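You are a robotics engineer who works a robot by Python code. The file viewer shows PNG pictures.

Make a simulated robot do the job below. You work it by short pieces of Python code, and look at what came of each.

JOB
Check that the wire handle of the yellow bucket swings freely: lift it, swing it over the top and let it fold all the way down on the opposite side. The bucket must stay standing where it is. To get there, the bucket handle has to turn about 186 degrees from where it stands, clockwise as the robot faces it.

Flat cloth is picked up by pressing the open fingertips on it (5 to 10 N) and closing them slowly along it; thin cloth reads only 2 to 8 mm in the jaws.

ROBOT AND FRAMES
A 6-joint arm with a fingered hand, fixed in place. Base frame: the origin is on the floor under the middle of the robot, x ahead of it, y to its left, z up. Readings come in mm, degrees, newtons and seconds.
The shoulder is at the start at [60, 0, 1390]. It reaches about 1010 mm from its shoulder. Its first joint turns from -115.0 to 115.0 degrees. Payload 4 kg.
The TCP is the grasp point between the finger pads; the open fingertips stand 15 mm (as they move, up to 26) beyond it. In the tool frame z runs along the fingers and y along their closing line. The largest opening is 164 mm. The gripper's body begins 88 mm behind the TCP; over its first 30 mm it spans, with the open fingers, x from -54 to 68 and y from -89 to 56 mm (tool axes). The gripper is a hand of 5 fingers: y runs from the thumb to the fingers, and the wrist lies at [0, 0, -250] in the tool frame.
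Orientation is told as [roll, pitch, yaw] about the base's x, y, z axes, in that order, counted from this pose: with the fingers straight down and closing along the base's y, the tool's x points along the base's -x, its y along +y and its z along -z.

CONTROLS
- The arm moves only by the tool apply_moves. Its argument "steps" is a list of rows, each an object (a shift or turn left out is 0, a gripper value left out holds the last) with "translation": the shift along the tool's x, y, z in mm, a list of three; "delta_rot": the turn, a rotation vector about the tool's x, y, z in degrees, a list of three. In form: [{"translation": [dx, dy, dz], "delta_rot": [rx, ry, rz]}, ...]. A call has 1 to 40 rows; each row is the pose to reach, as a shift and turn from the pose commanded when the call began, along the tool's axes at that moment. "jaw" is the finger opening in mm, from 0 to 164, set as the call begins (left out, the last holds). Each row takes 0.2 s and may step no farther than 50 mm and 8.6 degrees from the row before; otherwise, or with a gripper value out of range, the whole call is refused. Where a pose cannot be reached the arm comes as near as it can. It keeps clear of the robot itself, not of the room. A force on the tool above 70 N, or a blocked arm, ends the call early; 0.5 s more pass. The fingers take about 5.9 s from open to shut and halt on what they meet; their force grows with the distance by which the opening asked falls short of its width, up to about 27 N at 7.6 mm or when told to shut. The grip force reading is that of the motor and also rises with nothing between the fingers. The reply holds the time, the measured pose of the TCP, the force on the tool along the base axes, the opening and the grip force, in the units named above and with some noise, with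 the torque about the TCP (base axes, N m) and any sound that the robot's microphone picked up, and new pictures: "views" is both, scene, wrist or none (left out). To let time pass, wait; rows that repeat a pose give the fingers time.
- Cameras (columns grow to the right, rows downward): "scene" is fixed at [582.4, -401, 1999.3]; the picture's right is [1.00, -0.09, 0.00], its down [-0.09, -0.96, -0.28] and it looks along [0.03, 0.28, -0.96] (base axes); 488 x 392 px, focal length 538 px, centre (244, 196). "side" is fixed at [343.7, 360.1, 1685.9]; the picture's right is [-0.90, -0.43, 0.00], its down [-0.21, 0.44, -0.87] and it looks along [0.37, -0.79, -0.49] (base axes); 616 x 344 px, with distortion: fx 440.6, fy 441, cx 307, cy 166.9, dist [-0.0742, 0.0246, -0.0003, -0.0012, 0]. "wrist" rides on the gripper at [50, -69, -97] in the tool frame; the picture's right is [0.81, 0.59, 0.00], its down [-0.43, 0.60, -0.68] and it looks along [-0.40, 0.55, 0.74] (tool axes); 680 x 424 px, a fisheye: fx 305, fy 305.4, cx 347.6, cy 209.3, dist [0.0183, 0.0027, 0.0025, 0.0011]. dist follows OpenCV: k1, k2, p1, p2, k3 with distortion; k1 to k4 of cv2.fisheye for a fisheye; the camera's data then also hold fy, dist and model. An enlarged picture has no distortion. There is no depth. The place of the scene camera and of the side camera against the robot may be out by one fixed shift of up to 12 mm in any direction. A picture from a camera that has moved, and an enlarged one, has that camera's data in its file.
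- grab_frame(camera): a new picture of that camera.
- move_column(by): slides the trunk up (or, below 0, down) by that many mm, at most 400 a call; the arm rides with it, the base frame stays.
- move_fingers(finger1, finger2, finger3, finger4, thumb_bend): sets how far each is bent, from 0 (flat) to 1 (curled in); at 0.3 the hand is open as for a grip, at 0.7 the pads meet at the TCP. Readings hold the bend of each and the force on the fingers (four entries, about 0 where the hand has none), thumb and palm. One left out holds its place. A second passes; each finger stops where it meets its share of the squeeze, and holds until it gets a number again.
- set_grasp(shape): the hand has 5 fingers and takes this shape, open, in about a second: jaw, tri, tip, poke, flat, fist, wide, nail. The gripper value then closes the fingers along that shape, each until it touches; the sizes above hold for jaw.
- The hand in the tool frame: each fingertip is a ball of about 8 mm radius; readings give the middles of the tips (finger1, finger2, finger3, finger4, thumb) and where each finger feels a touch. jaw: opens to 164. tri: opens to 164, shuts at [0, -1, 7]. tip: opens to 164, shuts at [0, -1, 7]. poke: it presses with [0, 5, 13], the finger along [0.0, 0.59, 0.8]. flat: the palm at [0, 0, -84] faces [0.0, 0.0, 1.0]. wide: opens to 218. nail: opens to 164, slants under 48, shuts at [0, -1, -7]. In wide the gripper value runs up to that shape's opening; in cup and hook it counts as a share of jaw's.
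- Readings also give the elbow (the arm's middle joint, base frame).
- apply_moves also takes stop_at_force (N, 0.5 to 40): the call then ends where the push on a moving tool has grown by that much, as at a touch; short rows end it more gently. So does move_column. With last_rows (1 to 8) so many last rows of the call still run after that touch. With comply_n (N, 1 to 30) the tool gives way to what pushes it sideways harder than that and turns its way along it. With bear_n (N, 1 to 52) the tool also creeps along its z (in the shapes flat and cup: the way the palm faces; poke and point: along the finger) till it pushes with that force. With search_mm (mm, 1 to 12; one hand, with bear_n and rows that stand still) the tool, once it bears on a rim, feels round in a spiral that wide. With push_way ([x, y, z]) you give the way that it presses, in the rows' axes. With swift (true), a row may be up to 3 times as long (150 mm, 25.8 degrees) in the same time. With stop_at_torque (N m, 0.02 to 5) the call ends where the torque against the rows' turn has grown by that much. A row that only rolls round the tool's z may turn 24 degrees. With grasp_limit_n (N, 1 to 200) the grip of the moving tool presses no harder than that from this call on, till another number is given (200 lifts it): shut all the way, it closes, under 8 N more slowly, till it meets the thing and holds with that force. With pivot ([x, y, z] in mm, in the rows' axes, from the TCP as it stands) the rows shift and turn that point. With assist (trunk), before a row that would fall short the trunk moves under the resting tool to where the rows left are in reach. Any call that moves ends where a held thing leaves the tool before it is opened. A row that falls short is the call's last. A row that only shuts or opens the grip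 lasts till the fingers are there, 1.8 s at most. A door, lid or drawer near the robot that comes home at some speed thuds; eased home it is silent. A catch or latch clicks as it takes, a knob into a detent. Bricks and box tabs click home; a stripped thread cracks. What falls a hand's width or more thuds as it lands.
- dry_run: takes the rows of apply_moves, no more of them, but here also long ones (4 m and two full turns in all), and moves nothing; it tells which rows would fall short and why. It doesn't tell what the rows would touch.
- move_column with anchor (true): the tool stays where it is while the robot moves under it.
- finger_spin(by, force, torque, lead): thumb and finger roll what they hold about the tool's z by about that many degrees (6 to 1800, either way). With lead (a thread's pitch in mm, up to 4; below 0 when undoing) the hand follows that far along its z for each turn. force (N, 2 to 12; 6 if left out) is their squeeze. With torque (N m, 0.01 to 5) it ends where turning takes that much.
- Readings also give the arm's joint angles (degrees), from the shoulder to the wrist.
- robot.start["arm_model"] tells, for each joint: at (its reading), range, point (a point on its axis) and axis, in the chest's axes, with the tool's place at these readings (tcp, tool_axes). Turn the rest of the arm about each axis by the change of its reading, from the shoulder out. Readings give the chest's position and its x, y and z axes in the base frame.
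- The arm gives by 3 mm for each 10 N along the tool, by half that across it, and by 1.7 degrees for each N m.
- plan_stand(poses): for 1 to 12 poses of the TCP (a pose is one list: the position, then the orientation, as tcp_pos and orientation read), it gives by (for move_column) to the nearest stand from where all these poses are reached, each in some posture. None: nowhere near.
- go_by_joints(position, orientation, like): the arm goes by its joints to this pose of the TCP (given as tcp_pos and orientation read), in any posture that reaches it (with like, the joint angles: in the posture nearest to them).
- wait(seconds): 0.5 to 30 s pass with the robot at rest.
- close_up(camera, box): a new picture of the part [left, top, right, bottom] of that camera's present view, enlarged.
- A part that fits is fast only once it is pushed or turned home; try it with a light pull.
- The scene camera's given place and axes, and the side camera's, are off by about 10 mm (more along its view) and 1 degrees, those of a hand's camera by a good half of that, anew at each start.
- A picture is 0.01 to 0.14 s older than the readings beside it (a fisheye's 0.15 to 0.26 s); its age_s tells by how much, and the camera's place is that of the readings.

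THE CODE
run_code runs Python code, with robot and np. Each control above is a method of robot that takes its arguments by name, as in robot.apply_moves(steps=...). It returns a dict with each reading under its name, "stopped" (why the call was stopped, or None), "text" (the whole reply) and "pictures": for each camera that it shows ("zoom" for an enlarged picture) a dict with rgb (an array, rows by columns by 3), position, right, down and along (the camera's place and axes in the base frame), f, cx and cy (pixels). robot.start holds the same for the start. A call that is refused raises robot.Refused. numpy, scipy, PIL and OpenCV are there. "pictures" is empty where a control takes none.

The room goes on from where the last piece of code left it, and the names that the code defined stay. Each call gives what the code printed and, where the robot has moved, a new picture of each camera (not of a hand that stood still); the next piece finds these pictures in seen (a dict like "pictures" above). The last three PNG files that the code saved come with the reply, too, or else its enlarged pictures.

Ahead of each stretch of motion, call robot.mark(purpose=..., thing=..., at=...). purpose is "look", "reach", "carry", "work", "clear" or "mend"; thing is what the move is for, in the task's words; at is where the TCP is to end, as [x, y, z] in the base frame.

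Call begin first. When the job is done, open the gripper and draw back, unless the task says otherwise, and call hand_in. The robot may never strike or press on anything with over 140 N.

Request:
begin()

```text
The code runs in /workdir/runs/start0.
time: 0.0
tcp_pos: [436.1, -209.9, 1447.5]
orientation: [0.1, 0.0, 0.0]
contact_force: [0.2, 0.1, 0.4]
wrist_torque: [-0.02, 0.0, -0.02]
finger_gap: 163.9
grip_force: 0.0
shape: jaw
bend: [0.3, 0.3, 0.3, 0.3, 0.3]
finger forces: [0.1, 0.0, 0.0, 0.0, 0.0, 0.1]
fingertips: [[84.9, -28.4, 6.3], [52.8, 73.1, 7.2], [-53.1, 73.1, 6.8], [-85.0, -27.7, 7.3], [0.0, -90.0, 6.8]]
joint angles: [29.3, -2.0, 0.0, 104.1, 0.0, 77.9, -119.3]
elbow: [82.4, -11.2, 1745.9]
trunk travel left (down, up): [-918.0, 72.0]
chest position: [0.6, 0.9, 1389.7]
chest axes: [[1.0, 0.0002, -0.0007], [-0.0002, 1.0, -0.0003], [0.0007, 0.0003, 1.0]]
at 0 s; pictures: scene, wrist, side
```

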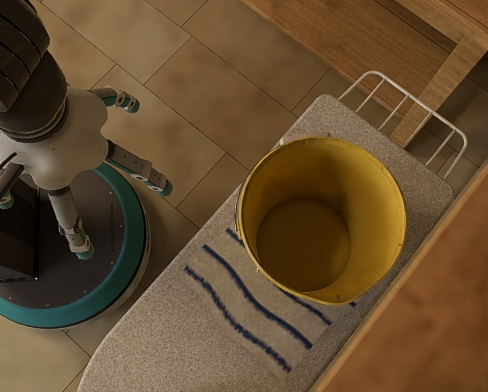

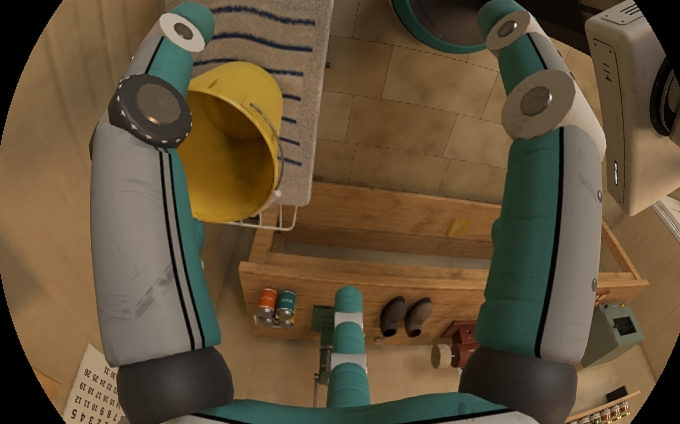

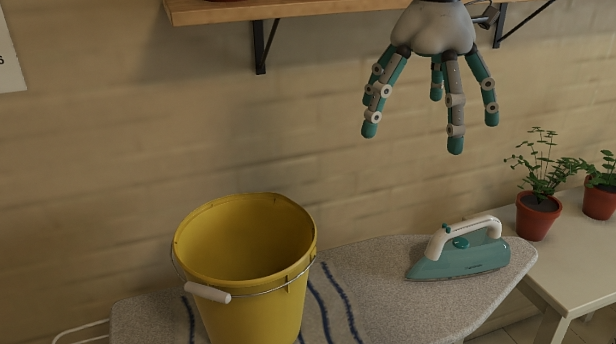

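```python
import pprint
s=robot.start
print({k:v for k,v in s.items() if k not in('pictures','text')})
for k,p in s['pictures'].items():
    print(k,{a:b for a,b in p.items() if a!='rgb'})
z1=robot.close_up(camera='scene',box=[215,115,425,325])
z2=robot.close_up(camera='side',box=[150,175,340,344])
z3=robot.close_up(camera='wrist',box=[170,40,330,250])
for z in (z1,z2,z3):
    print({a:(b if a!='rgb' else b.shape) for a,b in z['pictures']['zoom'].items()})
```

```text
{'stopped': None, 'time': 0.0, 'tcp_pos': [436.1, -209.9, 1447.5], 'orientation': [0.1, 0.0, 0.0], 'contact_force': [0.2, 0.1, 0.4], 'wrist_torque': [-0.02, 0.0, -0.02], 'finger_gap': 163.9, 'grip_force': 0.0, 'shape': 'jaw', 'bend': [0.3, 0.3, 0.3, 0.3, 0.3], 'finger forces': [0.1, 0.0, 0.0, 0.0, 0.0, 0.1], 'fingertips': [[84.9, -28.4, 6.3], [52.8, 73.1, 7.2], [-53.1, 73.1, 6.8], [-85.0, -27.7, 7.3], [0.0, -90.0, 6.8]], 'joint angles': [29.3, -2.0, 0.0, 104.1, 0.0, 77.9, -119.3], 'elbow': [82.4, -11.2, 1745.9], 'trunk travel left (down, up)': [-918.0, 72.0], 'chest position': [0.6, 0.9, 1389.7], 'chest axes': [[1.0, 0.0002, -0.0007], [-0.0002, 1.0, -0.0003], [0.0007, 0.0003, 1.0]], 'arm_model': {'at': [29.28, -2.01, 0.0, 104.14, 0.0, 77.87, -119.29], 'range': [[-112.0, 112.0], [-18.0, 155.0], [0.0, 0.0], [2.0, 147.0], [-164.0, 164.0], [-81.0, 81.0], [-172.0, 172.0]], 'point': [[59.2, -0.3, -99.6], [59.1, -0.4, 0.4], [55.8, 1.4, 106.1], [82.0, -13.5, 354.3], [199.5, -79.3, 365.2], [433.9, -210.7, 307.6], [434.0, -210.7, 237.6]], 'axis': [[0.0007, 0.0003, -1.0], [0.489, 0.8723, 0.0006], [0.0, 0.0, 0.0], [0.489, 0.8723, 0.0006], [0.8529, -0.478, -0.2098], [0.489, 0.8723, 0.0005], [0.0005, 0.0002, -1.0]], 'slides': [False, False, False, False, False, False, False], 'tcp': [434.1, -210.7, 57.6], 'tool_axes': [[-1.0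, -0.0002, -0.0005], [-0.0002, 1.0, 0.0002], [0.0005, 0.0002, -1.0]]}}
scene {'position': array([ 582.4, -401. , 1999.3]), 'right': array([ 0.996 , -0.0893,  0.    ]), 'down': array([-0.0856, -0.9551, -0.2835]), 'along': array([ 0.0253,  0.2824, -0.959 ]), 'f': 538.5, 'cx': 244.0, 'cy': 196.0, 'age_s': 0.121}
wrist {'position': array([ 386.5, -278.5, 1543.8]), 'right': array([-8.088e-01,  5.881e-01,  8.000e-04]), 'down': array([0.433 , 0.5944, 0.6777]), 'along': array([ 0.3981,  0.5485, -0.7354]), 'f': 305.0, 'cx': 347.6, 'cy': 209.3, 'fy': 305.4, 'dist': array([0.0183, 0.0027, 0.0025, 0.0011]), 'model': 'fisheye', 'age_s': 0.17}
side {'position': array([ 343.7,  360.1, 1685.9]), 'right': array([-0.9039, -0.4277,  0.    ]), 'down': array([-0.2092,  0.4421, -0.8722]), 'along': array([ 0.373 , -0.7884, -0.4891]), 'f': 440.6, 'cx': 307.0, 'cy': 166.9, 'fy': 441.0, 'dist': array([-0.0742,  0.0246, -0.0003, -0.0012,  0.    ]), 'model': 'radial', 'age_s': 0.122}
{'position': array([ 582.4, -401. , 1999.3]), 'right': array([ 0.996 , -0.0893,  0.    ]), 'down': array([-0.0856, -0.9551, -0.2835]), 'along': array([ 0.0253,  0.2824, -0.959 ]), 'f': 1005.2, 'cx': 102.1, 'cy': 151.2, 'age_s': 0.121, 'rgb': (392, 488, 3)}
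{'position': array([ 343.7,  360.1, 1685.9]), 'right': array([-0.9039, -0.4277,  0.    ]), 'down': array([-0.2092,  0.4421, -0.8722]), 'along': array([ 0.373 , -0.7884, -0.4891]), 'f': 885.5, 'cx': 435.0, 'cy': -16.4, 'age_s': 0.122, 'rgb': (346, 616, 3)}
{'position': array([ 386.5, -278.5, 1543.8]), 'right': array([-8.088e-01,  5.881e-01,  8.000e-04]), 'down': array([0.433 , 0.5944, 0.6777]), 'along': array([ 0.3981,  0.5485, -0.7354]), 'f': 799.0, 'cx': 657.0, 'cy': 559.6, 'age_s': 0.17, 'rgb': (680, 680, 3)}
at 0 s; pictures: 002_zoom.png, 003_zoom.png, 004_zoom.png
```

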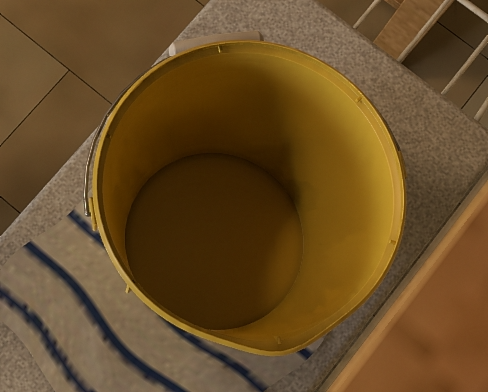

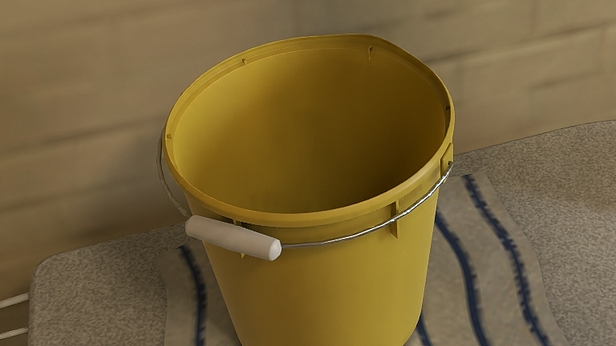

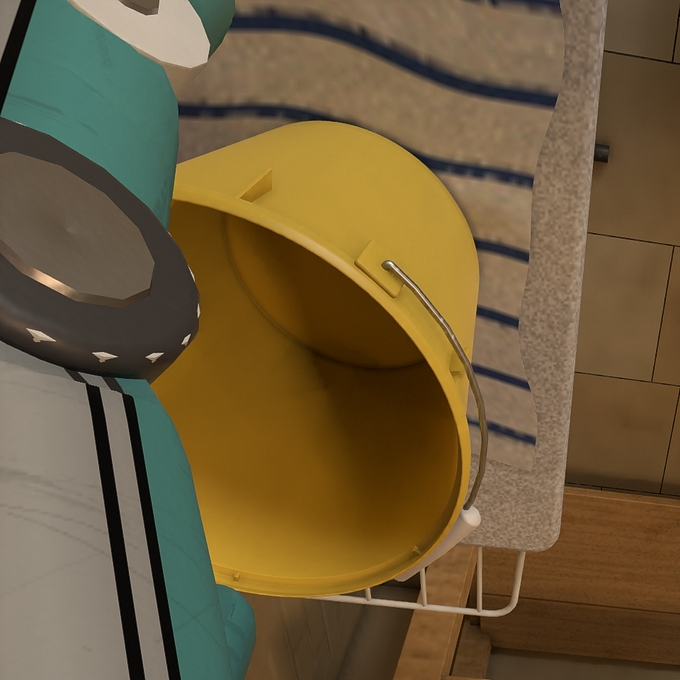

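```python
from PIL import Image, ImageDraw
import cv2
Z={}
Z['sc']=z1['pictures']['zoom'];Z['sd']=z2['pictures']['zoom'];Z['wr']=z3['pictures']['zoom']
def zoom(name,cam,box):
    Z[name]=robot.close_up(camera=cam,box=box)['pictures']['zoom']; return Z[name]
def save(p,fn,sc=2,grid=True):
    im=Image.fromarray(p['rgb']).resize((p['rgb'].shape[1]*sc,p['rgb'].shape[0]*sc),Image.LANCZOS)
    im.save(fn); return im
zoom('sc_g','scene',[280,110,360,170]);save(Z['sc_g'],'a.png')
zoom('sd_g','side',[165,255,255,315]);save(Z['sd_g'],'b.png')
zoom('sd_p','side',[255,235,335,295]);save(Z['sd_p'],'c.png')
for k in Z: print(k,Z[k]['f'],Z[k]['cx'],Z[k]['cy'],Z[k]['rgb'].shape)
```

```text
sc 1005.2 102.1 151.2 (392, 488, 3)
sd 885.5 435.0 -16.4 (346, 616, 3)
wr 799.0 657.0 559.6 (680, 680, 3)
sc_g 3284.9 -219.6 537.6 (392, 488, 3)
sd_g 2468.9 857.6 -495.2 (346, 616, 3)
sd_p 2514.5 376.5 -389.4 (346, 616, 3)
at 0 s; pictures: a.png, b.png, c.png
```

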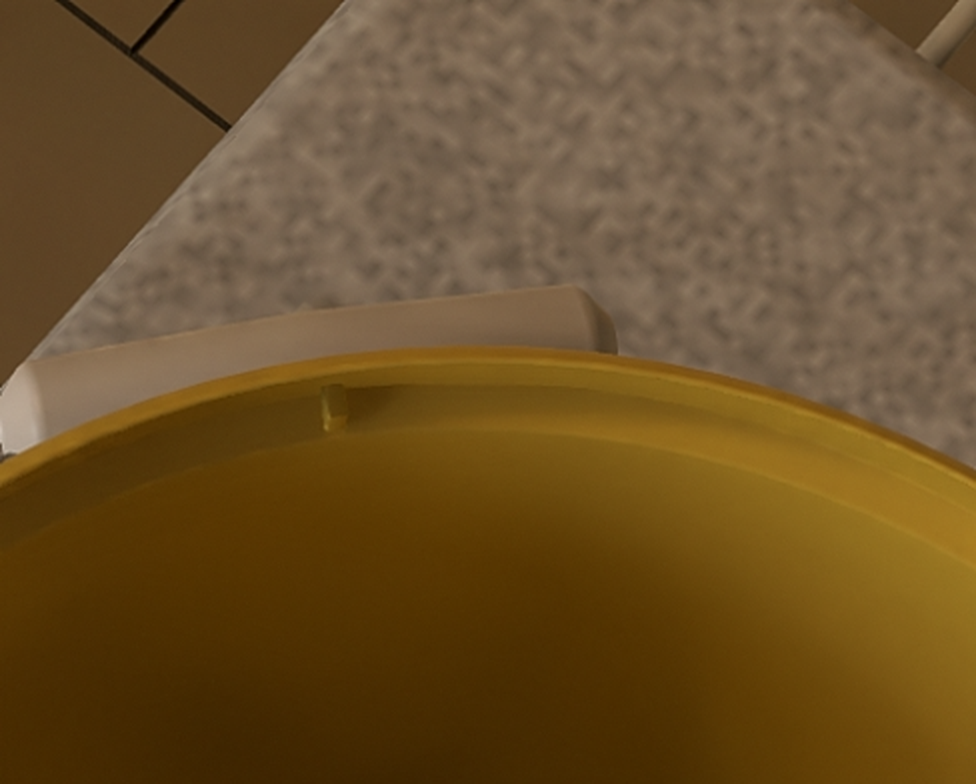

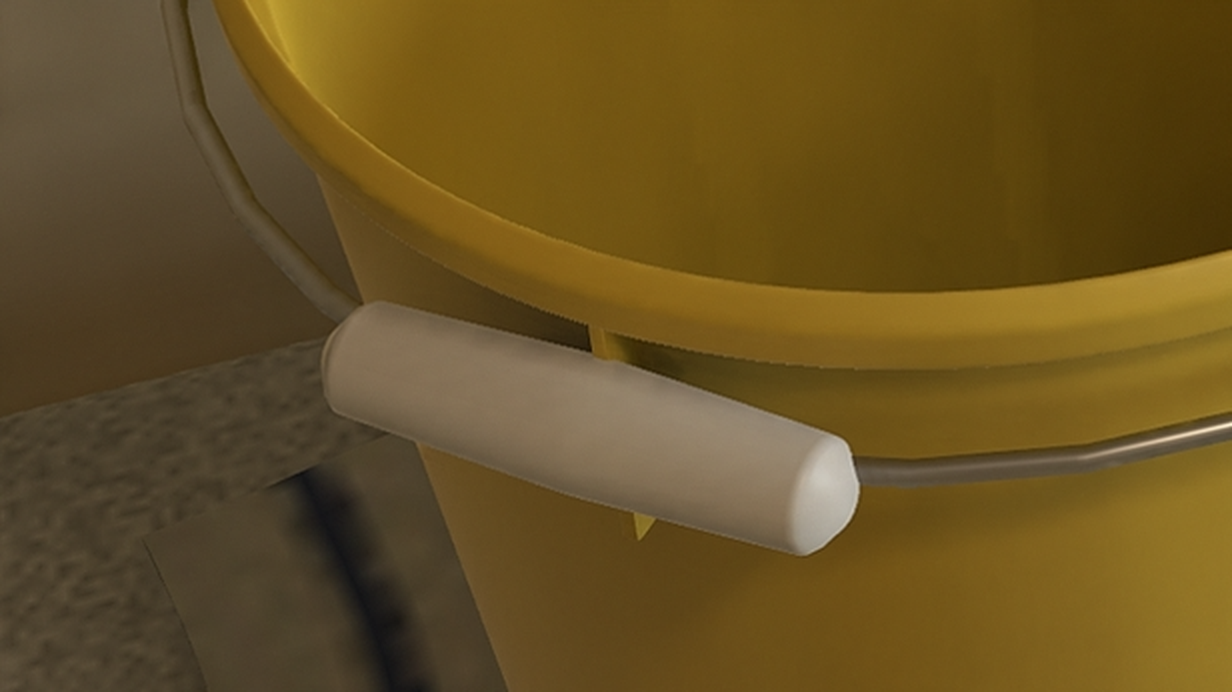

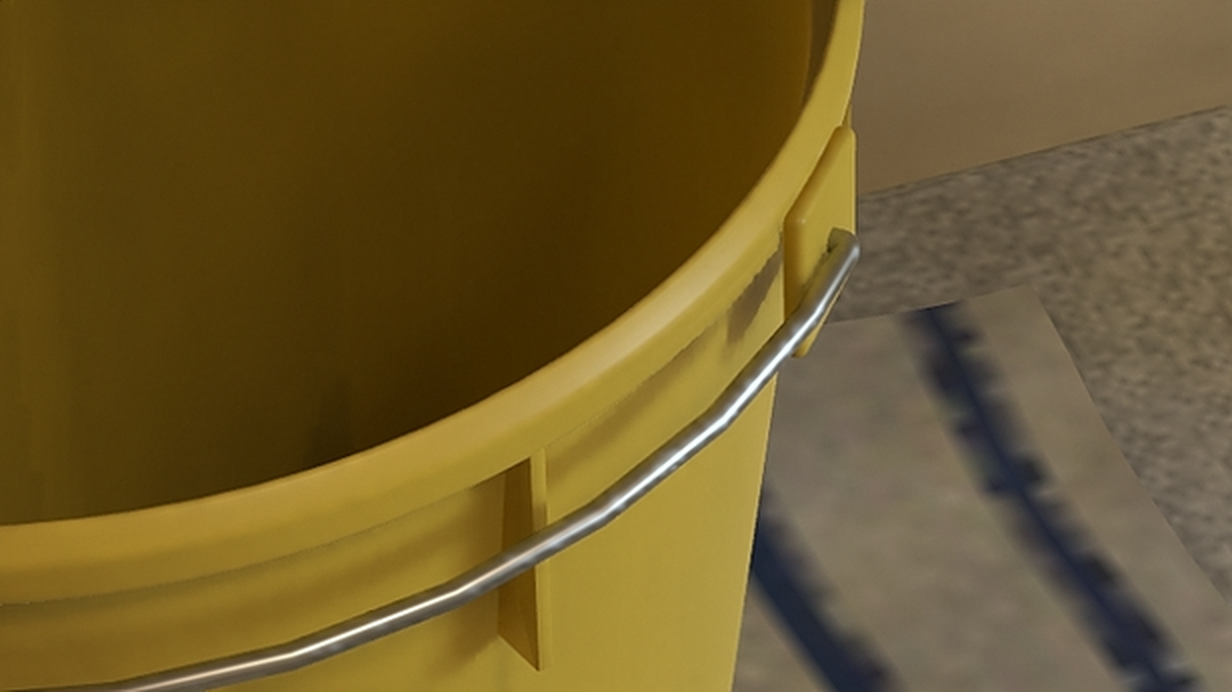

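```python
zoom('sc_p','scene',[215,175,295,245]);save(Z['sc_p'],'a.png')
zoom('wr_p','wrist',[225,85,305,215]);save(Z['wr_p'],'b.png')
zoom('sd_f','side',[150,215,230,285]);save(Z['sd_f'],'c.png')
for k in Z: print(k,Z[k]['f'],Z[k]['cx'],Z[k]['cy'],Z[k]['rgb'].shape)
```

```text
sc 1005.2 102.1 151.2 (392, 488, 3)
sd 885.5 435.0 -16.4 (346, 616, 3)
wr 799.0 657.0 559.6 (680, 680, 3)
sc_g 3284.9 -219.6 537.6 (392, 488, 3)
sd_g 2468.9 857.6 -495.2 (346, 616, 3)
sd_p 2514.5 376.5 -389.4 (346, 616, 3)
sc_p 3015.6 182.4 117.6 (392, 488, 3)
wr_p 1434.5 762.9 651.7 (680, 680, 3)
sd_f 2138.4 881.2 -234.1 (346, 616, 3)
at 0 s; pictures: a.png, b.png, c.png
```

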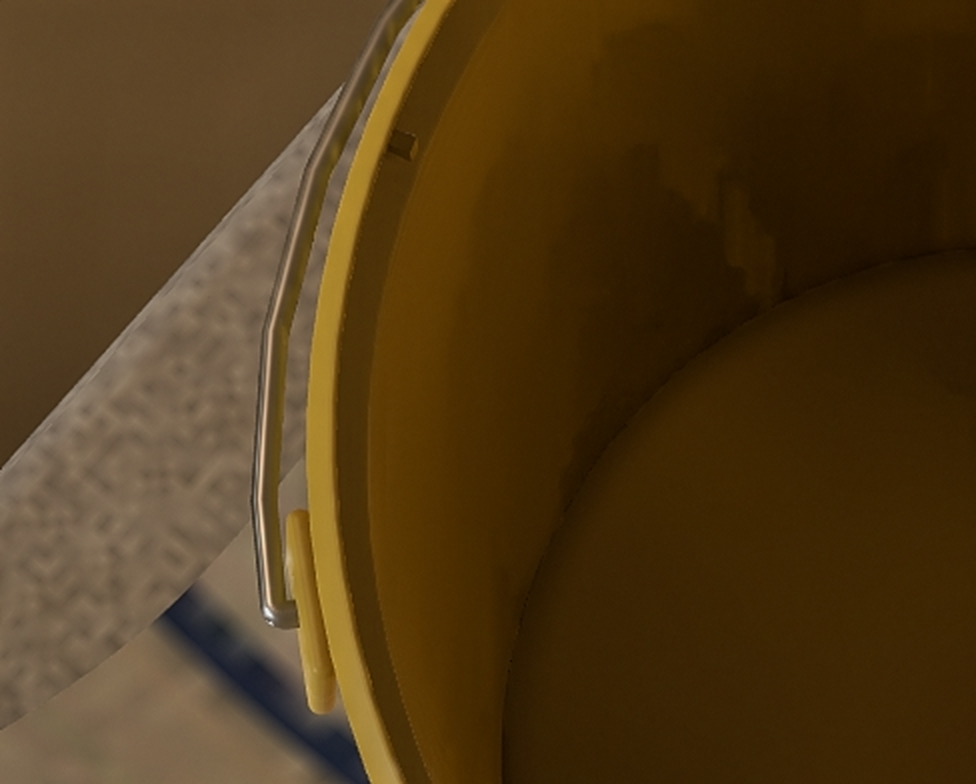

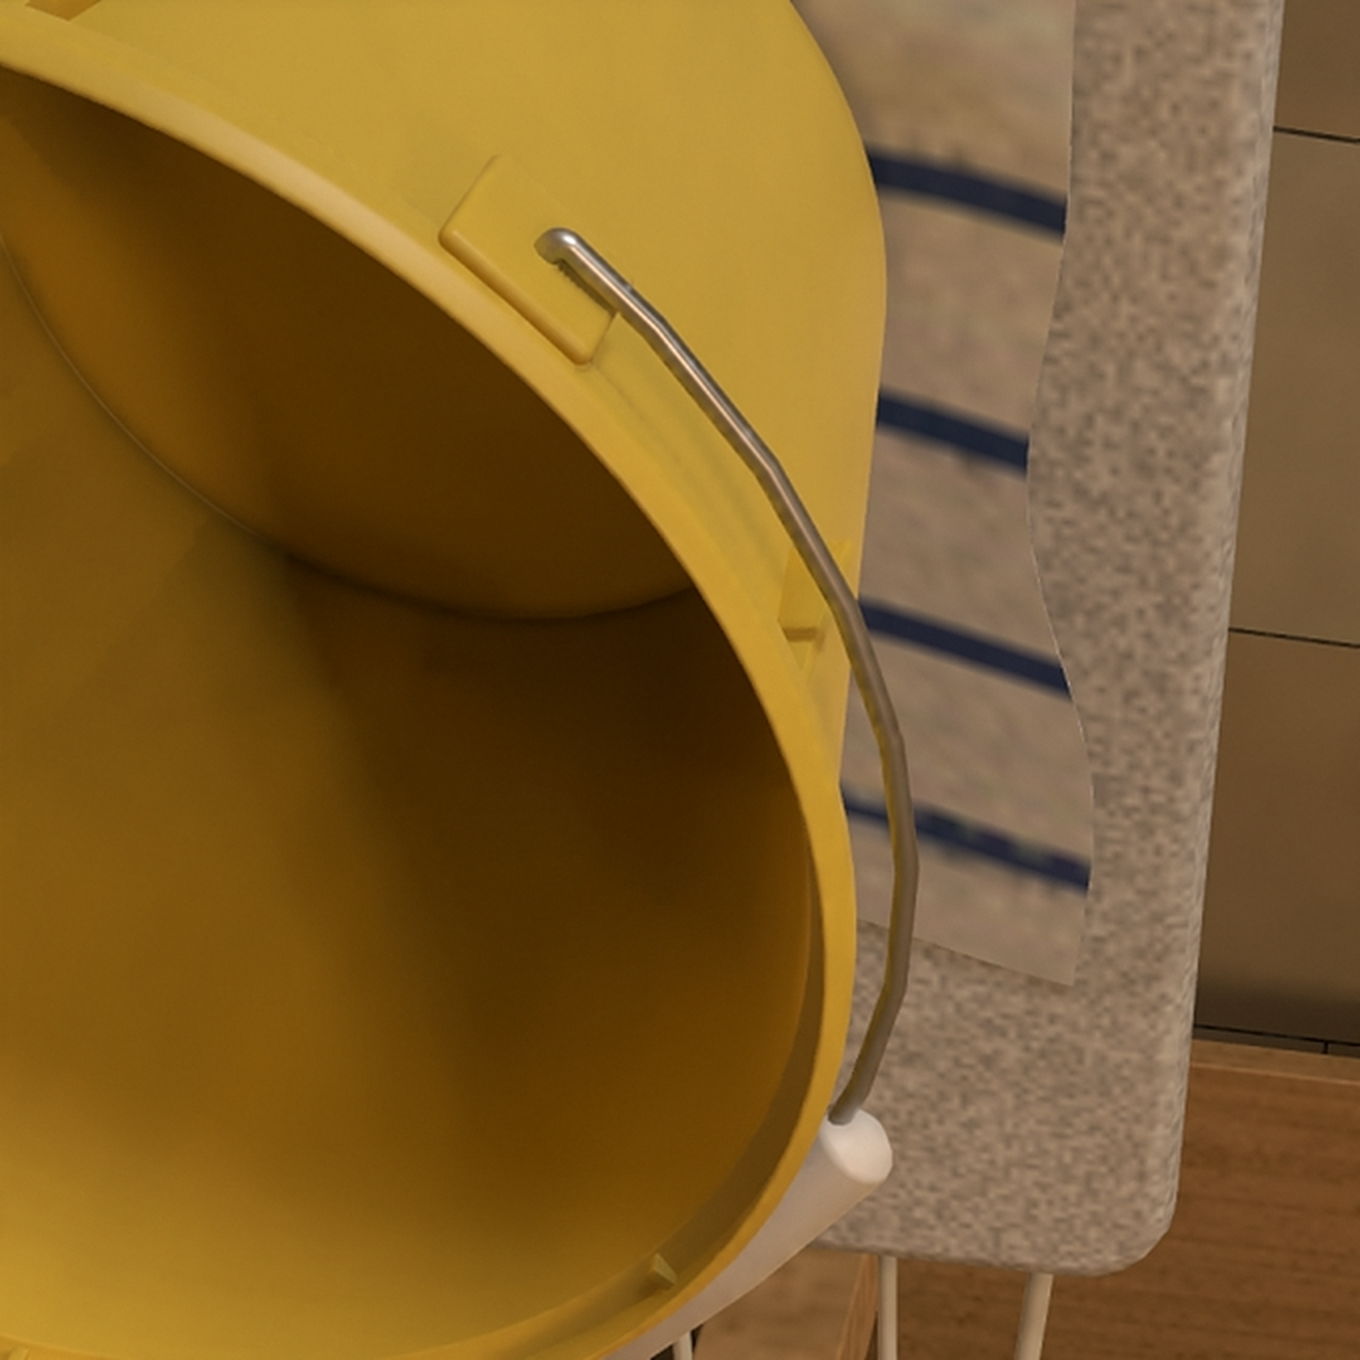

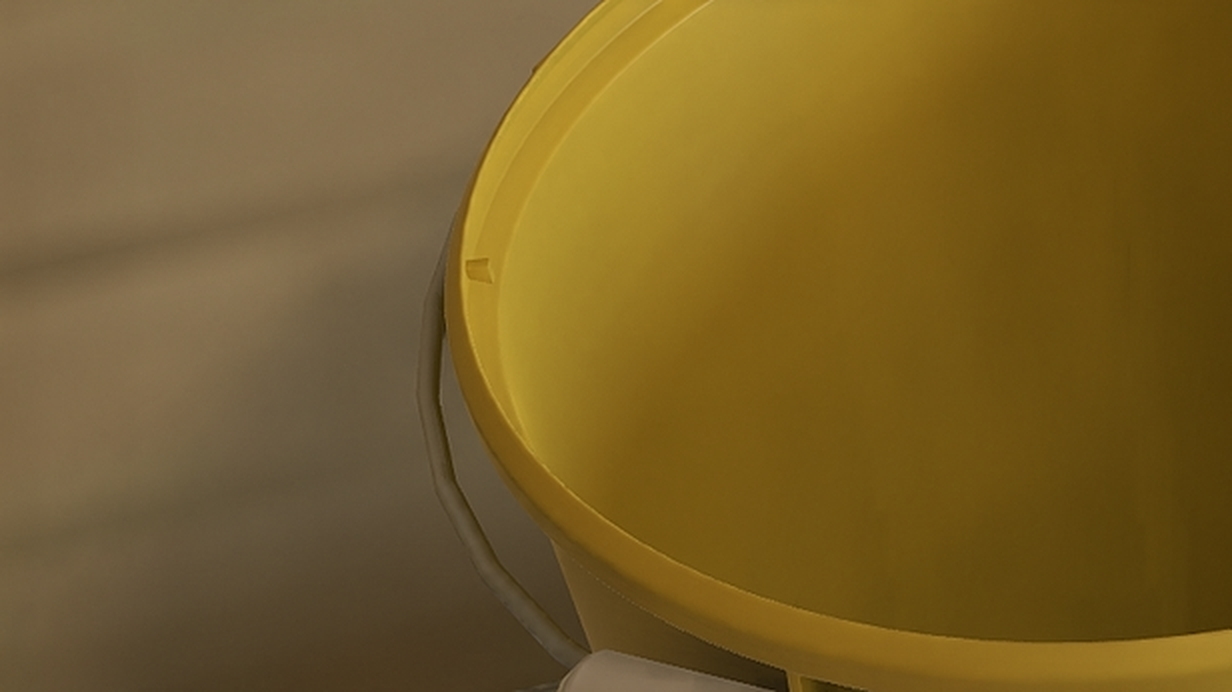

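```python
zoom('sc_h','scene',[0,75,200,275]);save(Z['sc_h'],'a.png',3)
zoom('sd_h','side',[345,55,515,165]);save(Z['sd_h'],'b.png')
save(robot.grab_frame(camera='side')['pictures']['side'],'c.png')
def ray(p,u,v,sc=1):
    u=(u+0.5)/sc-0.5; v=(v+0.5)/sc-0.5
    fy=p.get('fy',p['f'])
    if 'dist' in p:
        K=np.array([[p['f'],0,p['cx']],[0,fy,p['cy']],[0,0,1.]])
        pt=np.array([[[u,v]]],float)
        if p.get('model')=='fisheye': x,y=cv2.fisheye.undistortPoints(pt,K,np.array(p['dist'],float))[0,0]
        else: x,y=cv2.undistortPoints(pt,K,np.array(p['dist'],float))[0,0]
    else: x=(u-p['cx'])/p['f'];y=(v-p['cy'])/fy
    d=x*np.array(p['right'])+y*np.array(p['down'])+np.array(p['along'])
    return np.array(p['position'],float),d/np.linalg.norm(d)
def tri(rs):
    A=np.zeros((3,3));b=np.zeros(3)
    for o,d in rs:
        M=np.eye(3)-np.outer(d,d);A+=M;b+=M@o
    X=np.linalg.solve(A,b)
    return X,[round(float(np.linalg.norm(np.cross(X-o,d))),1) for o,d in rs]
np.set_printoptions(precision=2,suppress=True)
print('pivot',tri([ray(Z['sc_p'],274,614,2),ray(Z['wr_p'],565,240,2),ray(Z['sd_p'],848,245,2)]))
print('grip near',tri([ray(Z['sc_g'],5,415,2),ray(Z['wr_p'],858,1146,2),ray(Z['sd_g'],830,496,2)]))
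print('grip far',tri([ray(Z['sc_g'],610,338,2),ray(Z['sd_g'],345,356,2)]))
```

```text
pivot (array([ 591.96, -214.45, 1146.77]), [10.1, 11.2, 6.1])
grip near (array([ 683.59,  -65.27, 1135.89]), [11.9, 12.3, 5.8])
grip far (array([ 764.8 ,  -51.84, 1141.36]), [3.3, 3.3])
at 0 s; pictures: a.png, b.png, c.png
```

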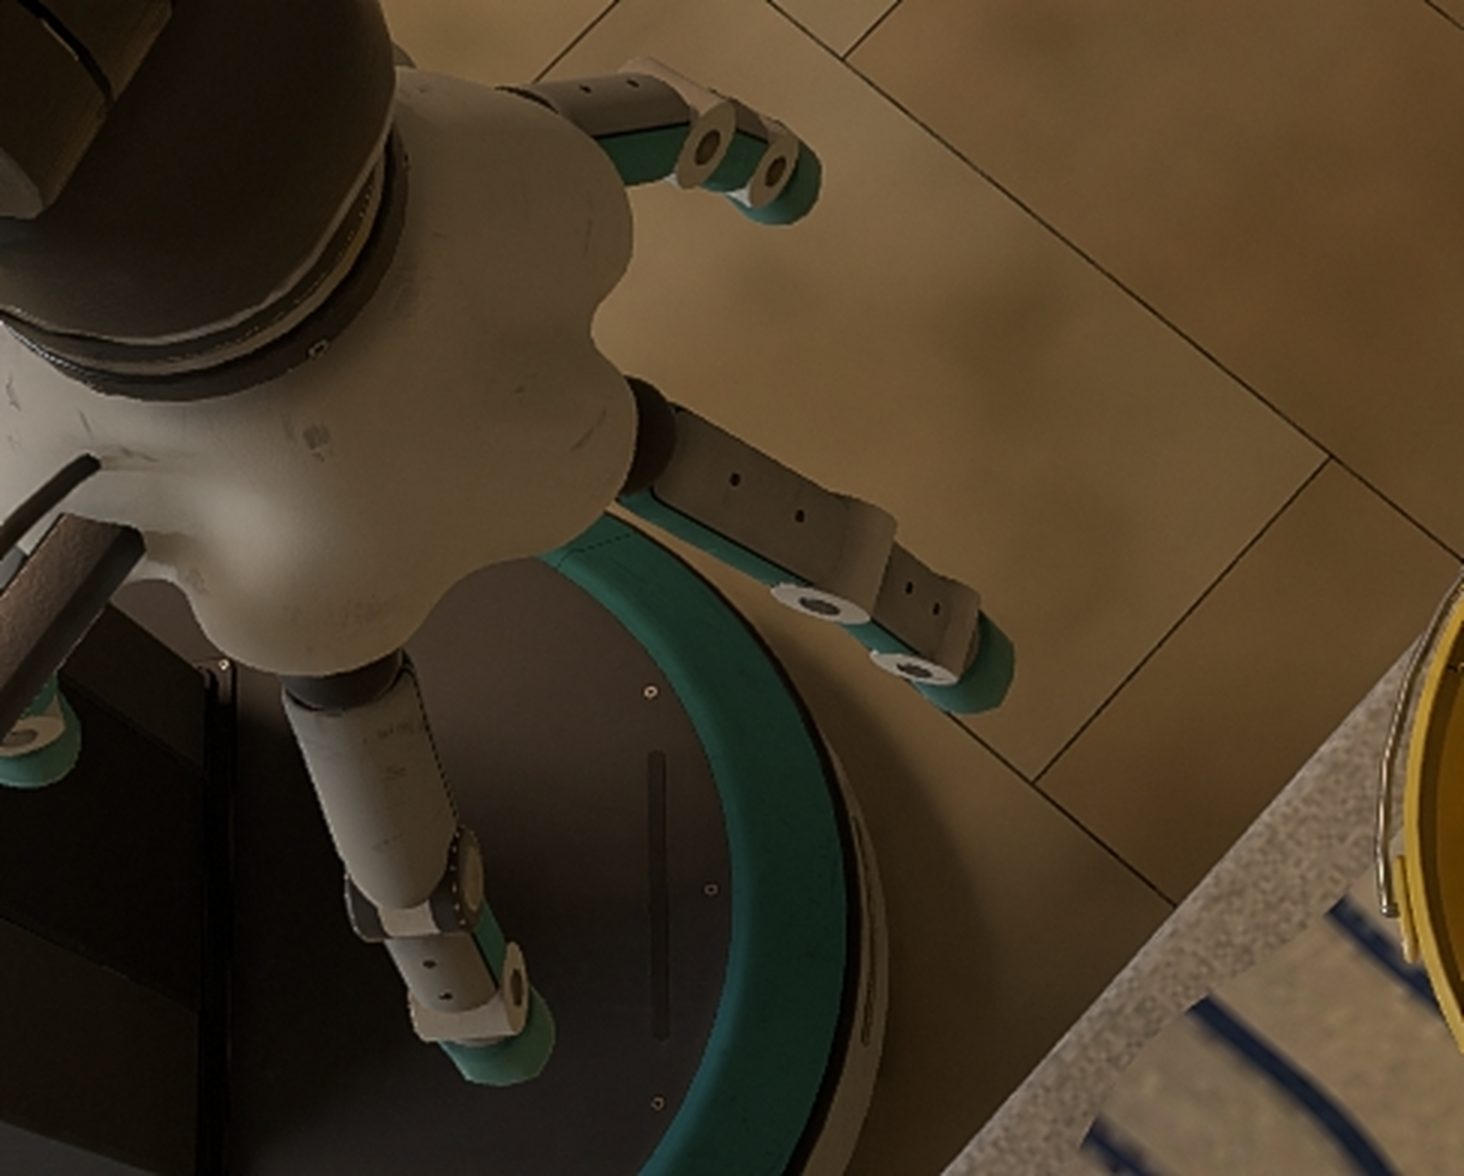

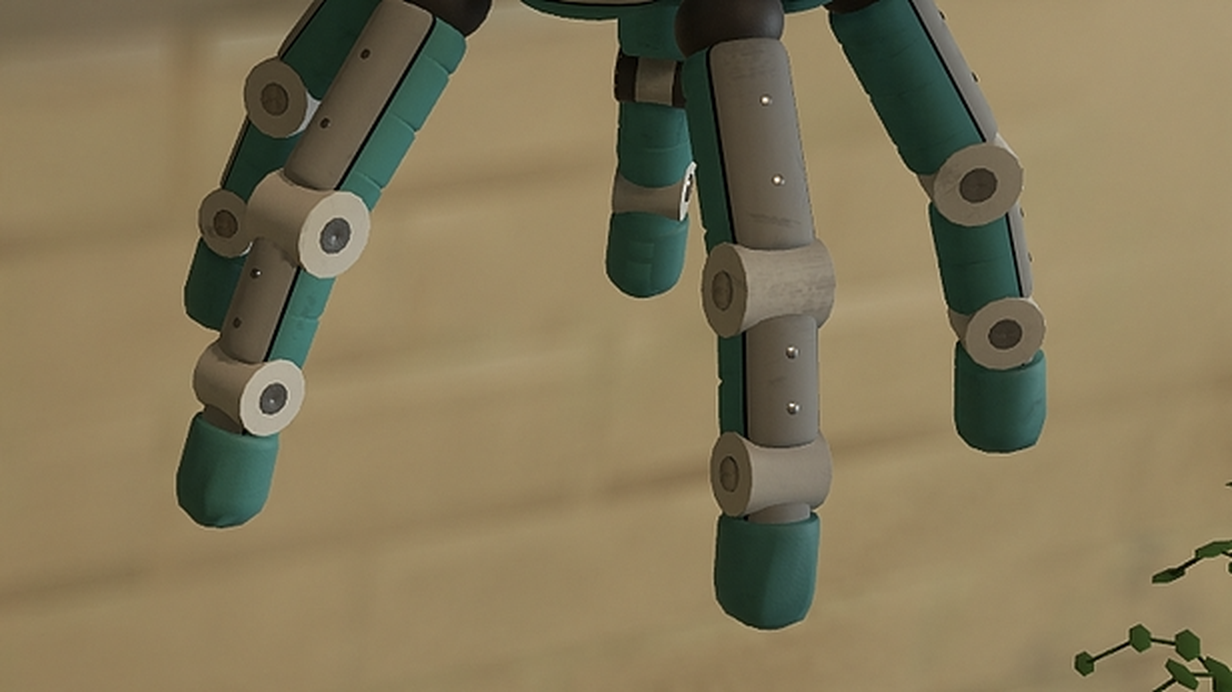

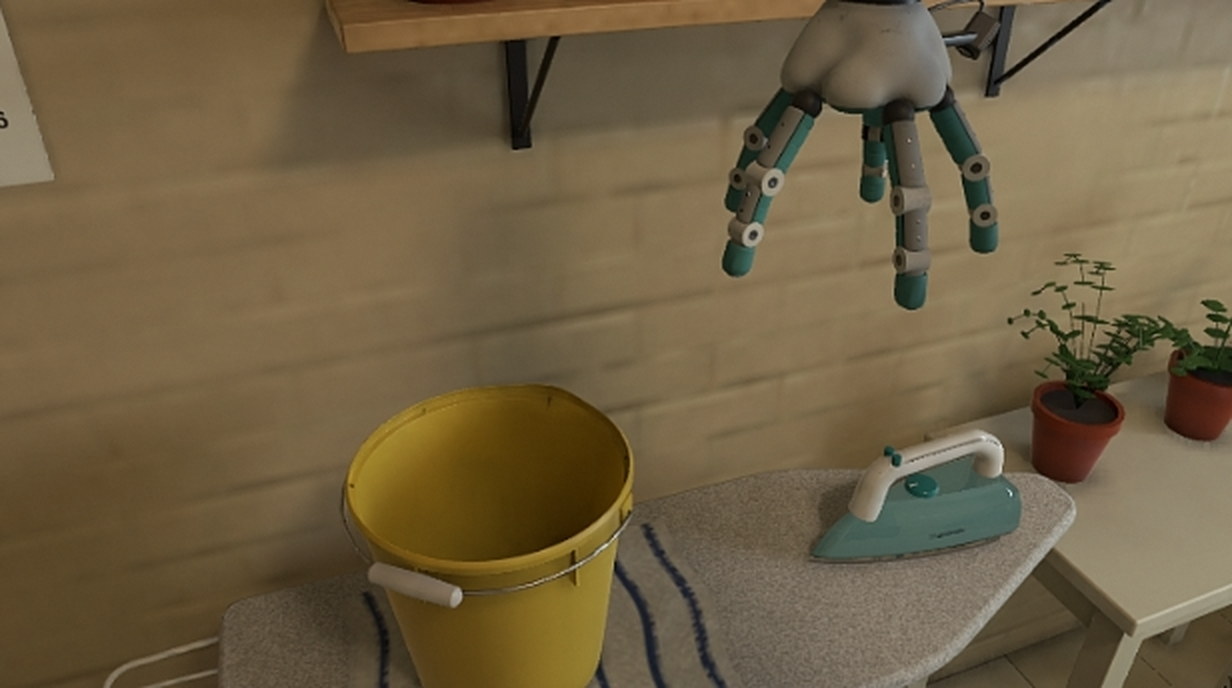

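```python
from scipy.spatial.transform import Rotation as Rot
from scipy.optimize import least_squares
R0=np.diag([-1.,1,-1])
def Rof(o): return Rot.from_euler('xyz',o,degrees=True).as_matrix()@R0
def oof(R): return Rot.from_matrix(R@R0.T).as_euler('xyz',degrees=True)
def proj(p,X,sc=1,c=None):
    X=np.atleast_2d(np.array(X,float))
    Rm=np.array([p['right'],p['down'],p['along']],float);o=np.array(p['position'],float)
    if c is not None:
        Rm=Rm@Rot.from_rotvec(np.radians(c[3:])).as_matrix().T;o=o+c[:3]
    Y=(X-o)@Rm.T
    fy=p.get('fy',p['f']);K=np.array([[p['f'],0,p['cx']],[0,fy,p['cy']],[0,0,1.]])
    if 'dist' in p and p.get('model')=='fisheye':
        uv=cv2.fisheye.projectPoints(Y[None],np.zeros(3),np.zeros(3),K,np.array(p['dist'],float))[0][0]
    elif 'dist' in p:
        uv=cv2.projectPoints(Y,np.zeros(3),np.zeros(3),K,np.array(p['dist'],float))[0][:,0]
    else: uv=np.c_[Y[:,0]/Y[:,2]*p['f']+p['cx'],Y[:,1]/Y[:,2]*fy+p['cy']]
    return (uv+0.5)*sc-0.5
tips=np.array(s['tcp_pos'])+np.array(s['fingertips'])@Rof(s['orientation']).T
print(tips)
print(proj(Z['sc_h'],tips,3));print(proj(Z['sd_h'],tips,2));print(proj(s['pictures']['wrist'],tips,2))
save(Z['sc'],'a.png',3);save(Z['sd'],'b.png',2);save(Z['wr'],'c.png',2)
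```

```text
[[ 351.2  -238.29 1441.15]
 [ 383.3  -136.79 1440.43]
 [ 489.2  -136.79 1440.83]
 [ 521.1  -237.59 1440.15]
 [ 436.1  -299.89 1440.54]]
[[  88.32  837.09]
 [ 275.24  310.65]
 [ 829.1   264.35]
 [1023.19  754.53]
 [ 561.7  1132.53]]
[[982.65 464.23]
 [755.22 633.55]
 [231.9  530.39]
 [236.66 345.34]
 [643.55 313.81]]
[[1002.79   59.49]
 [1009.53  465.93]
 [ 696.29  599.19]
 [ 384.41  464.48]
 [ 386.65   60.18]]
at 0 s; pictures: a.png, b.png, c.png
```

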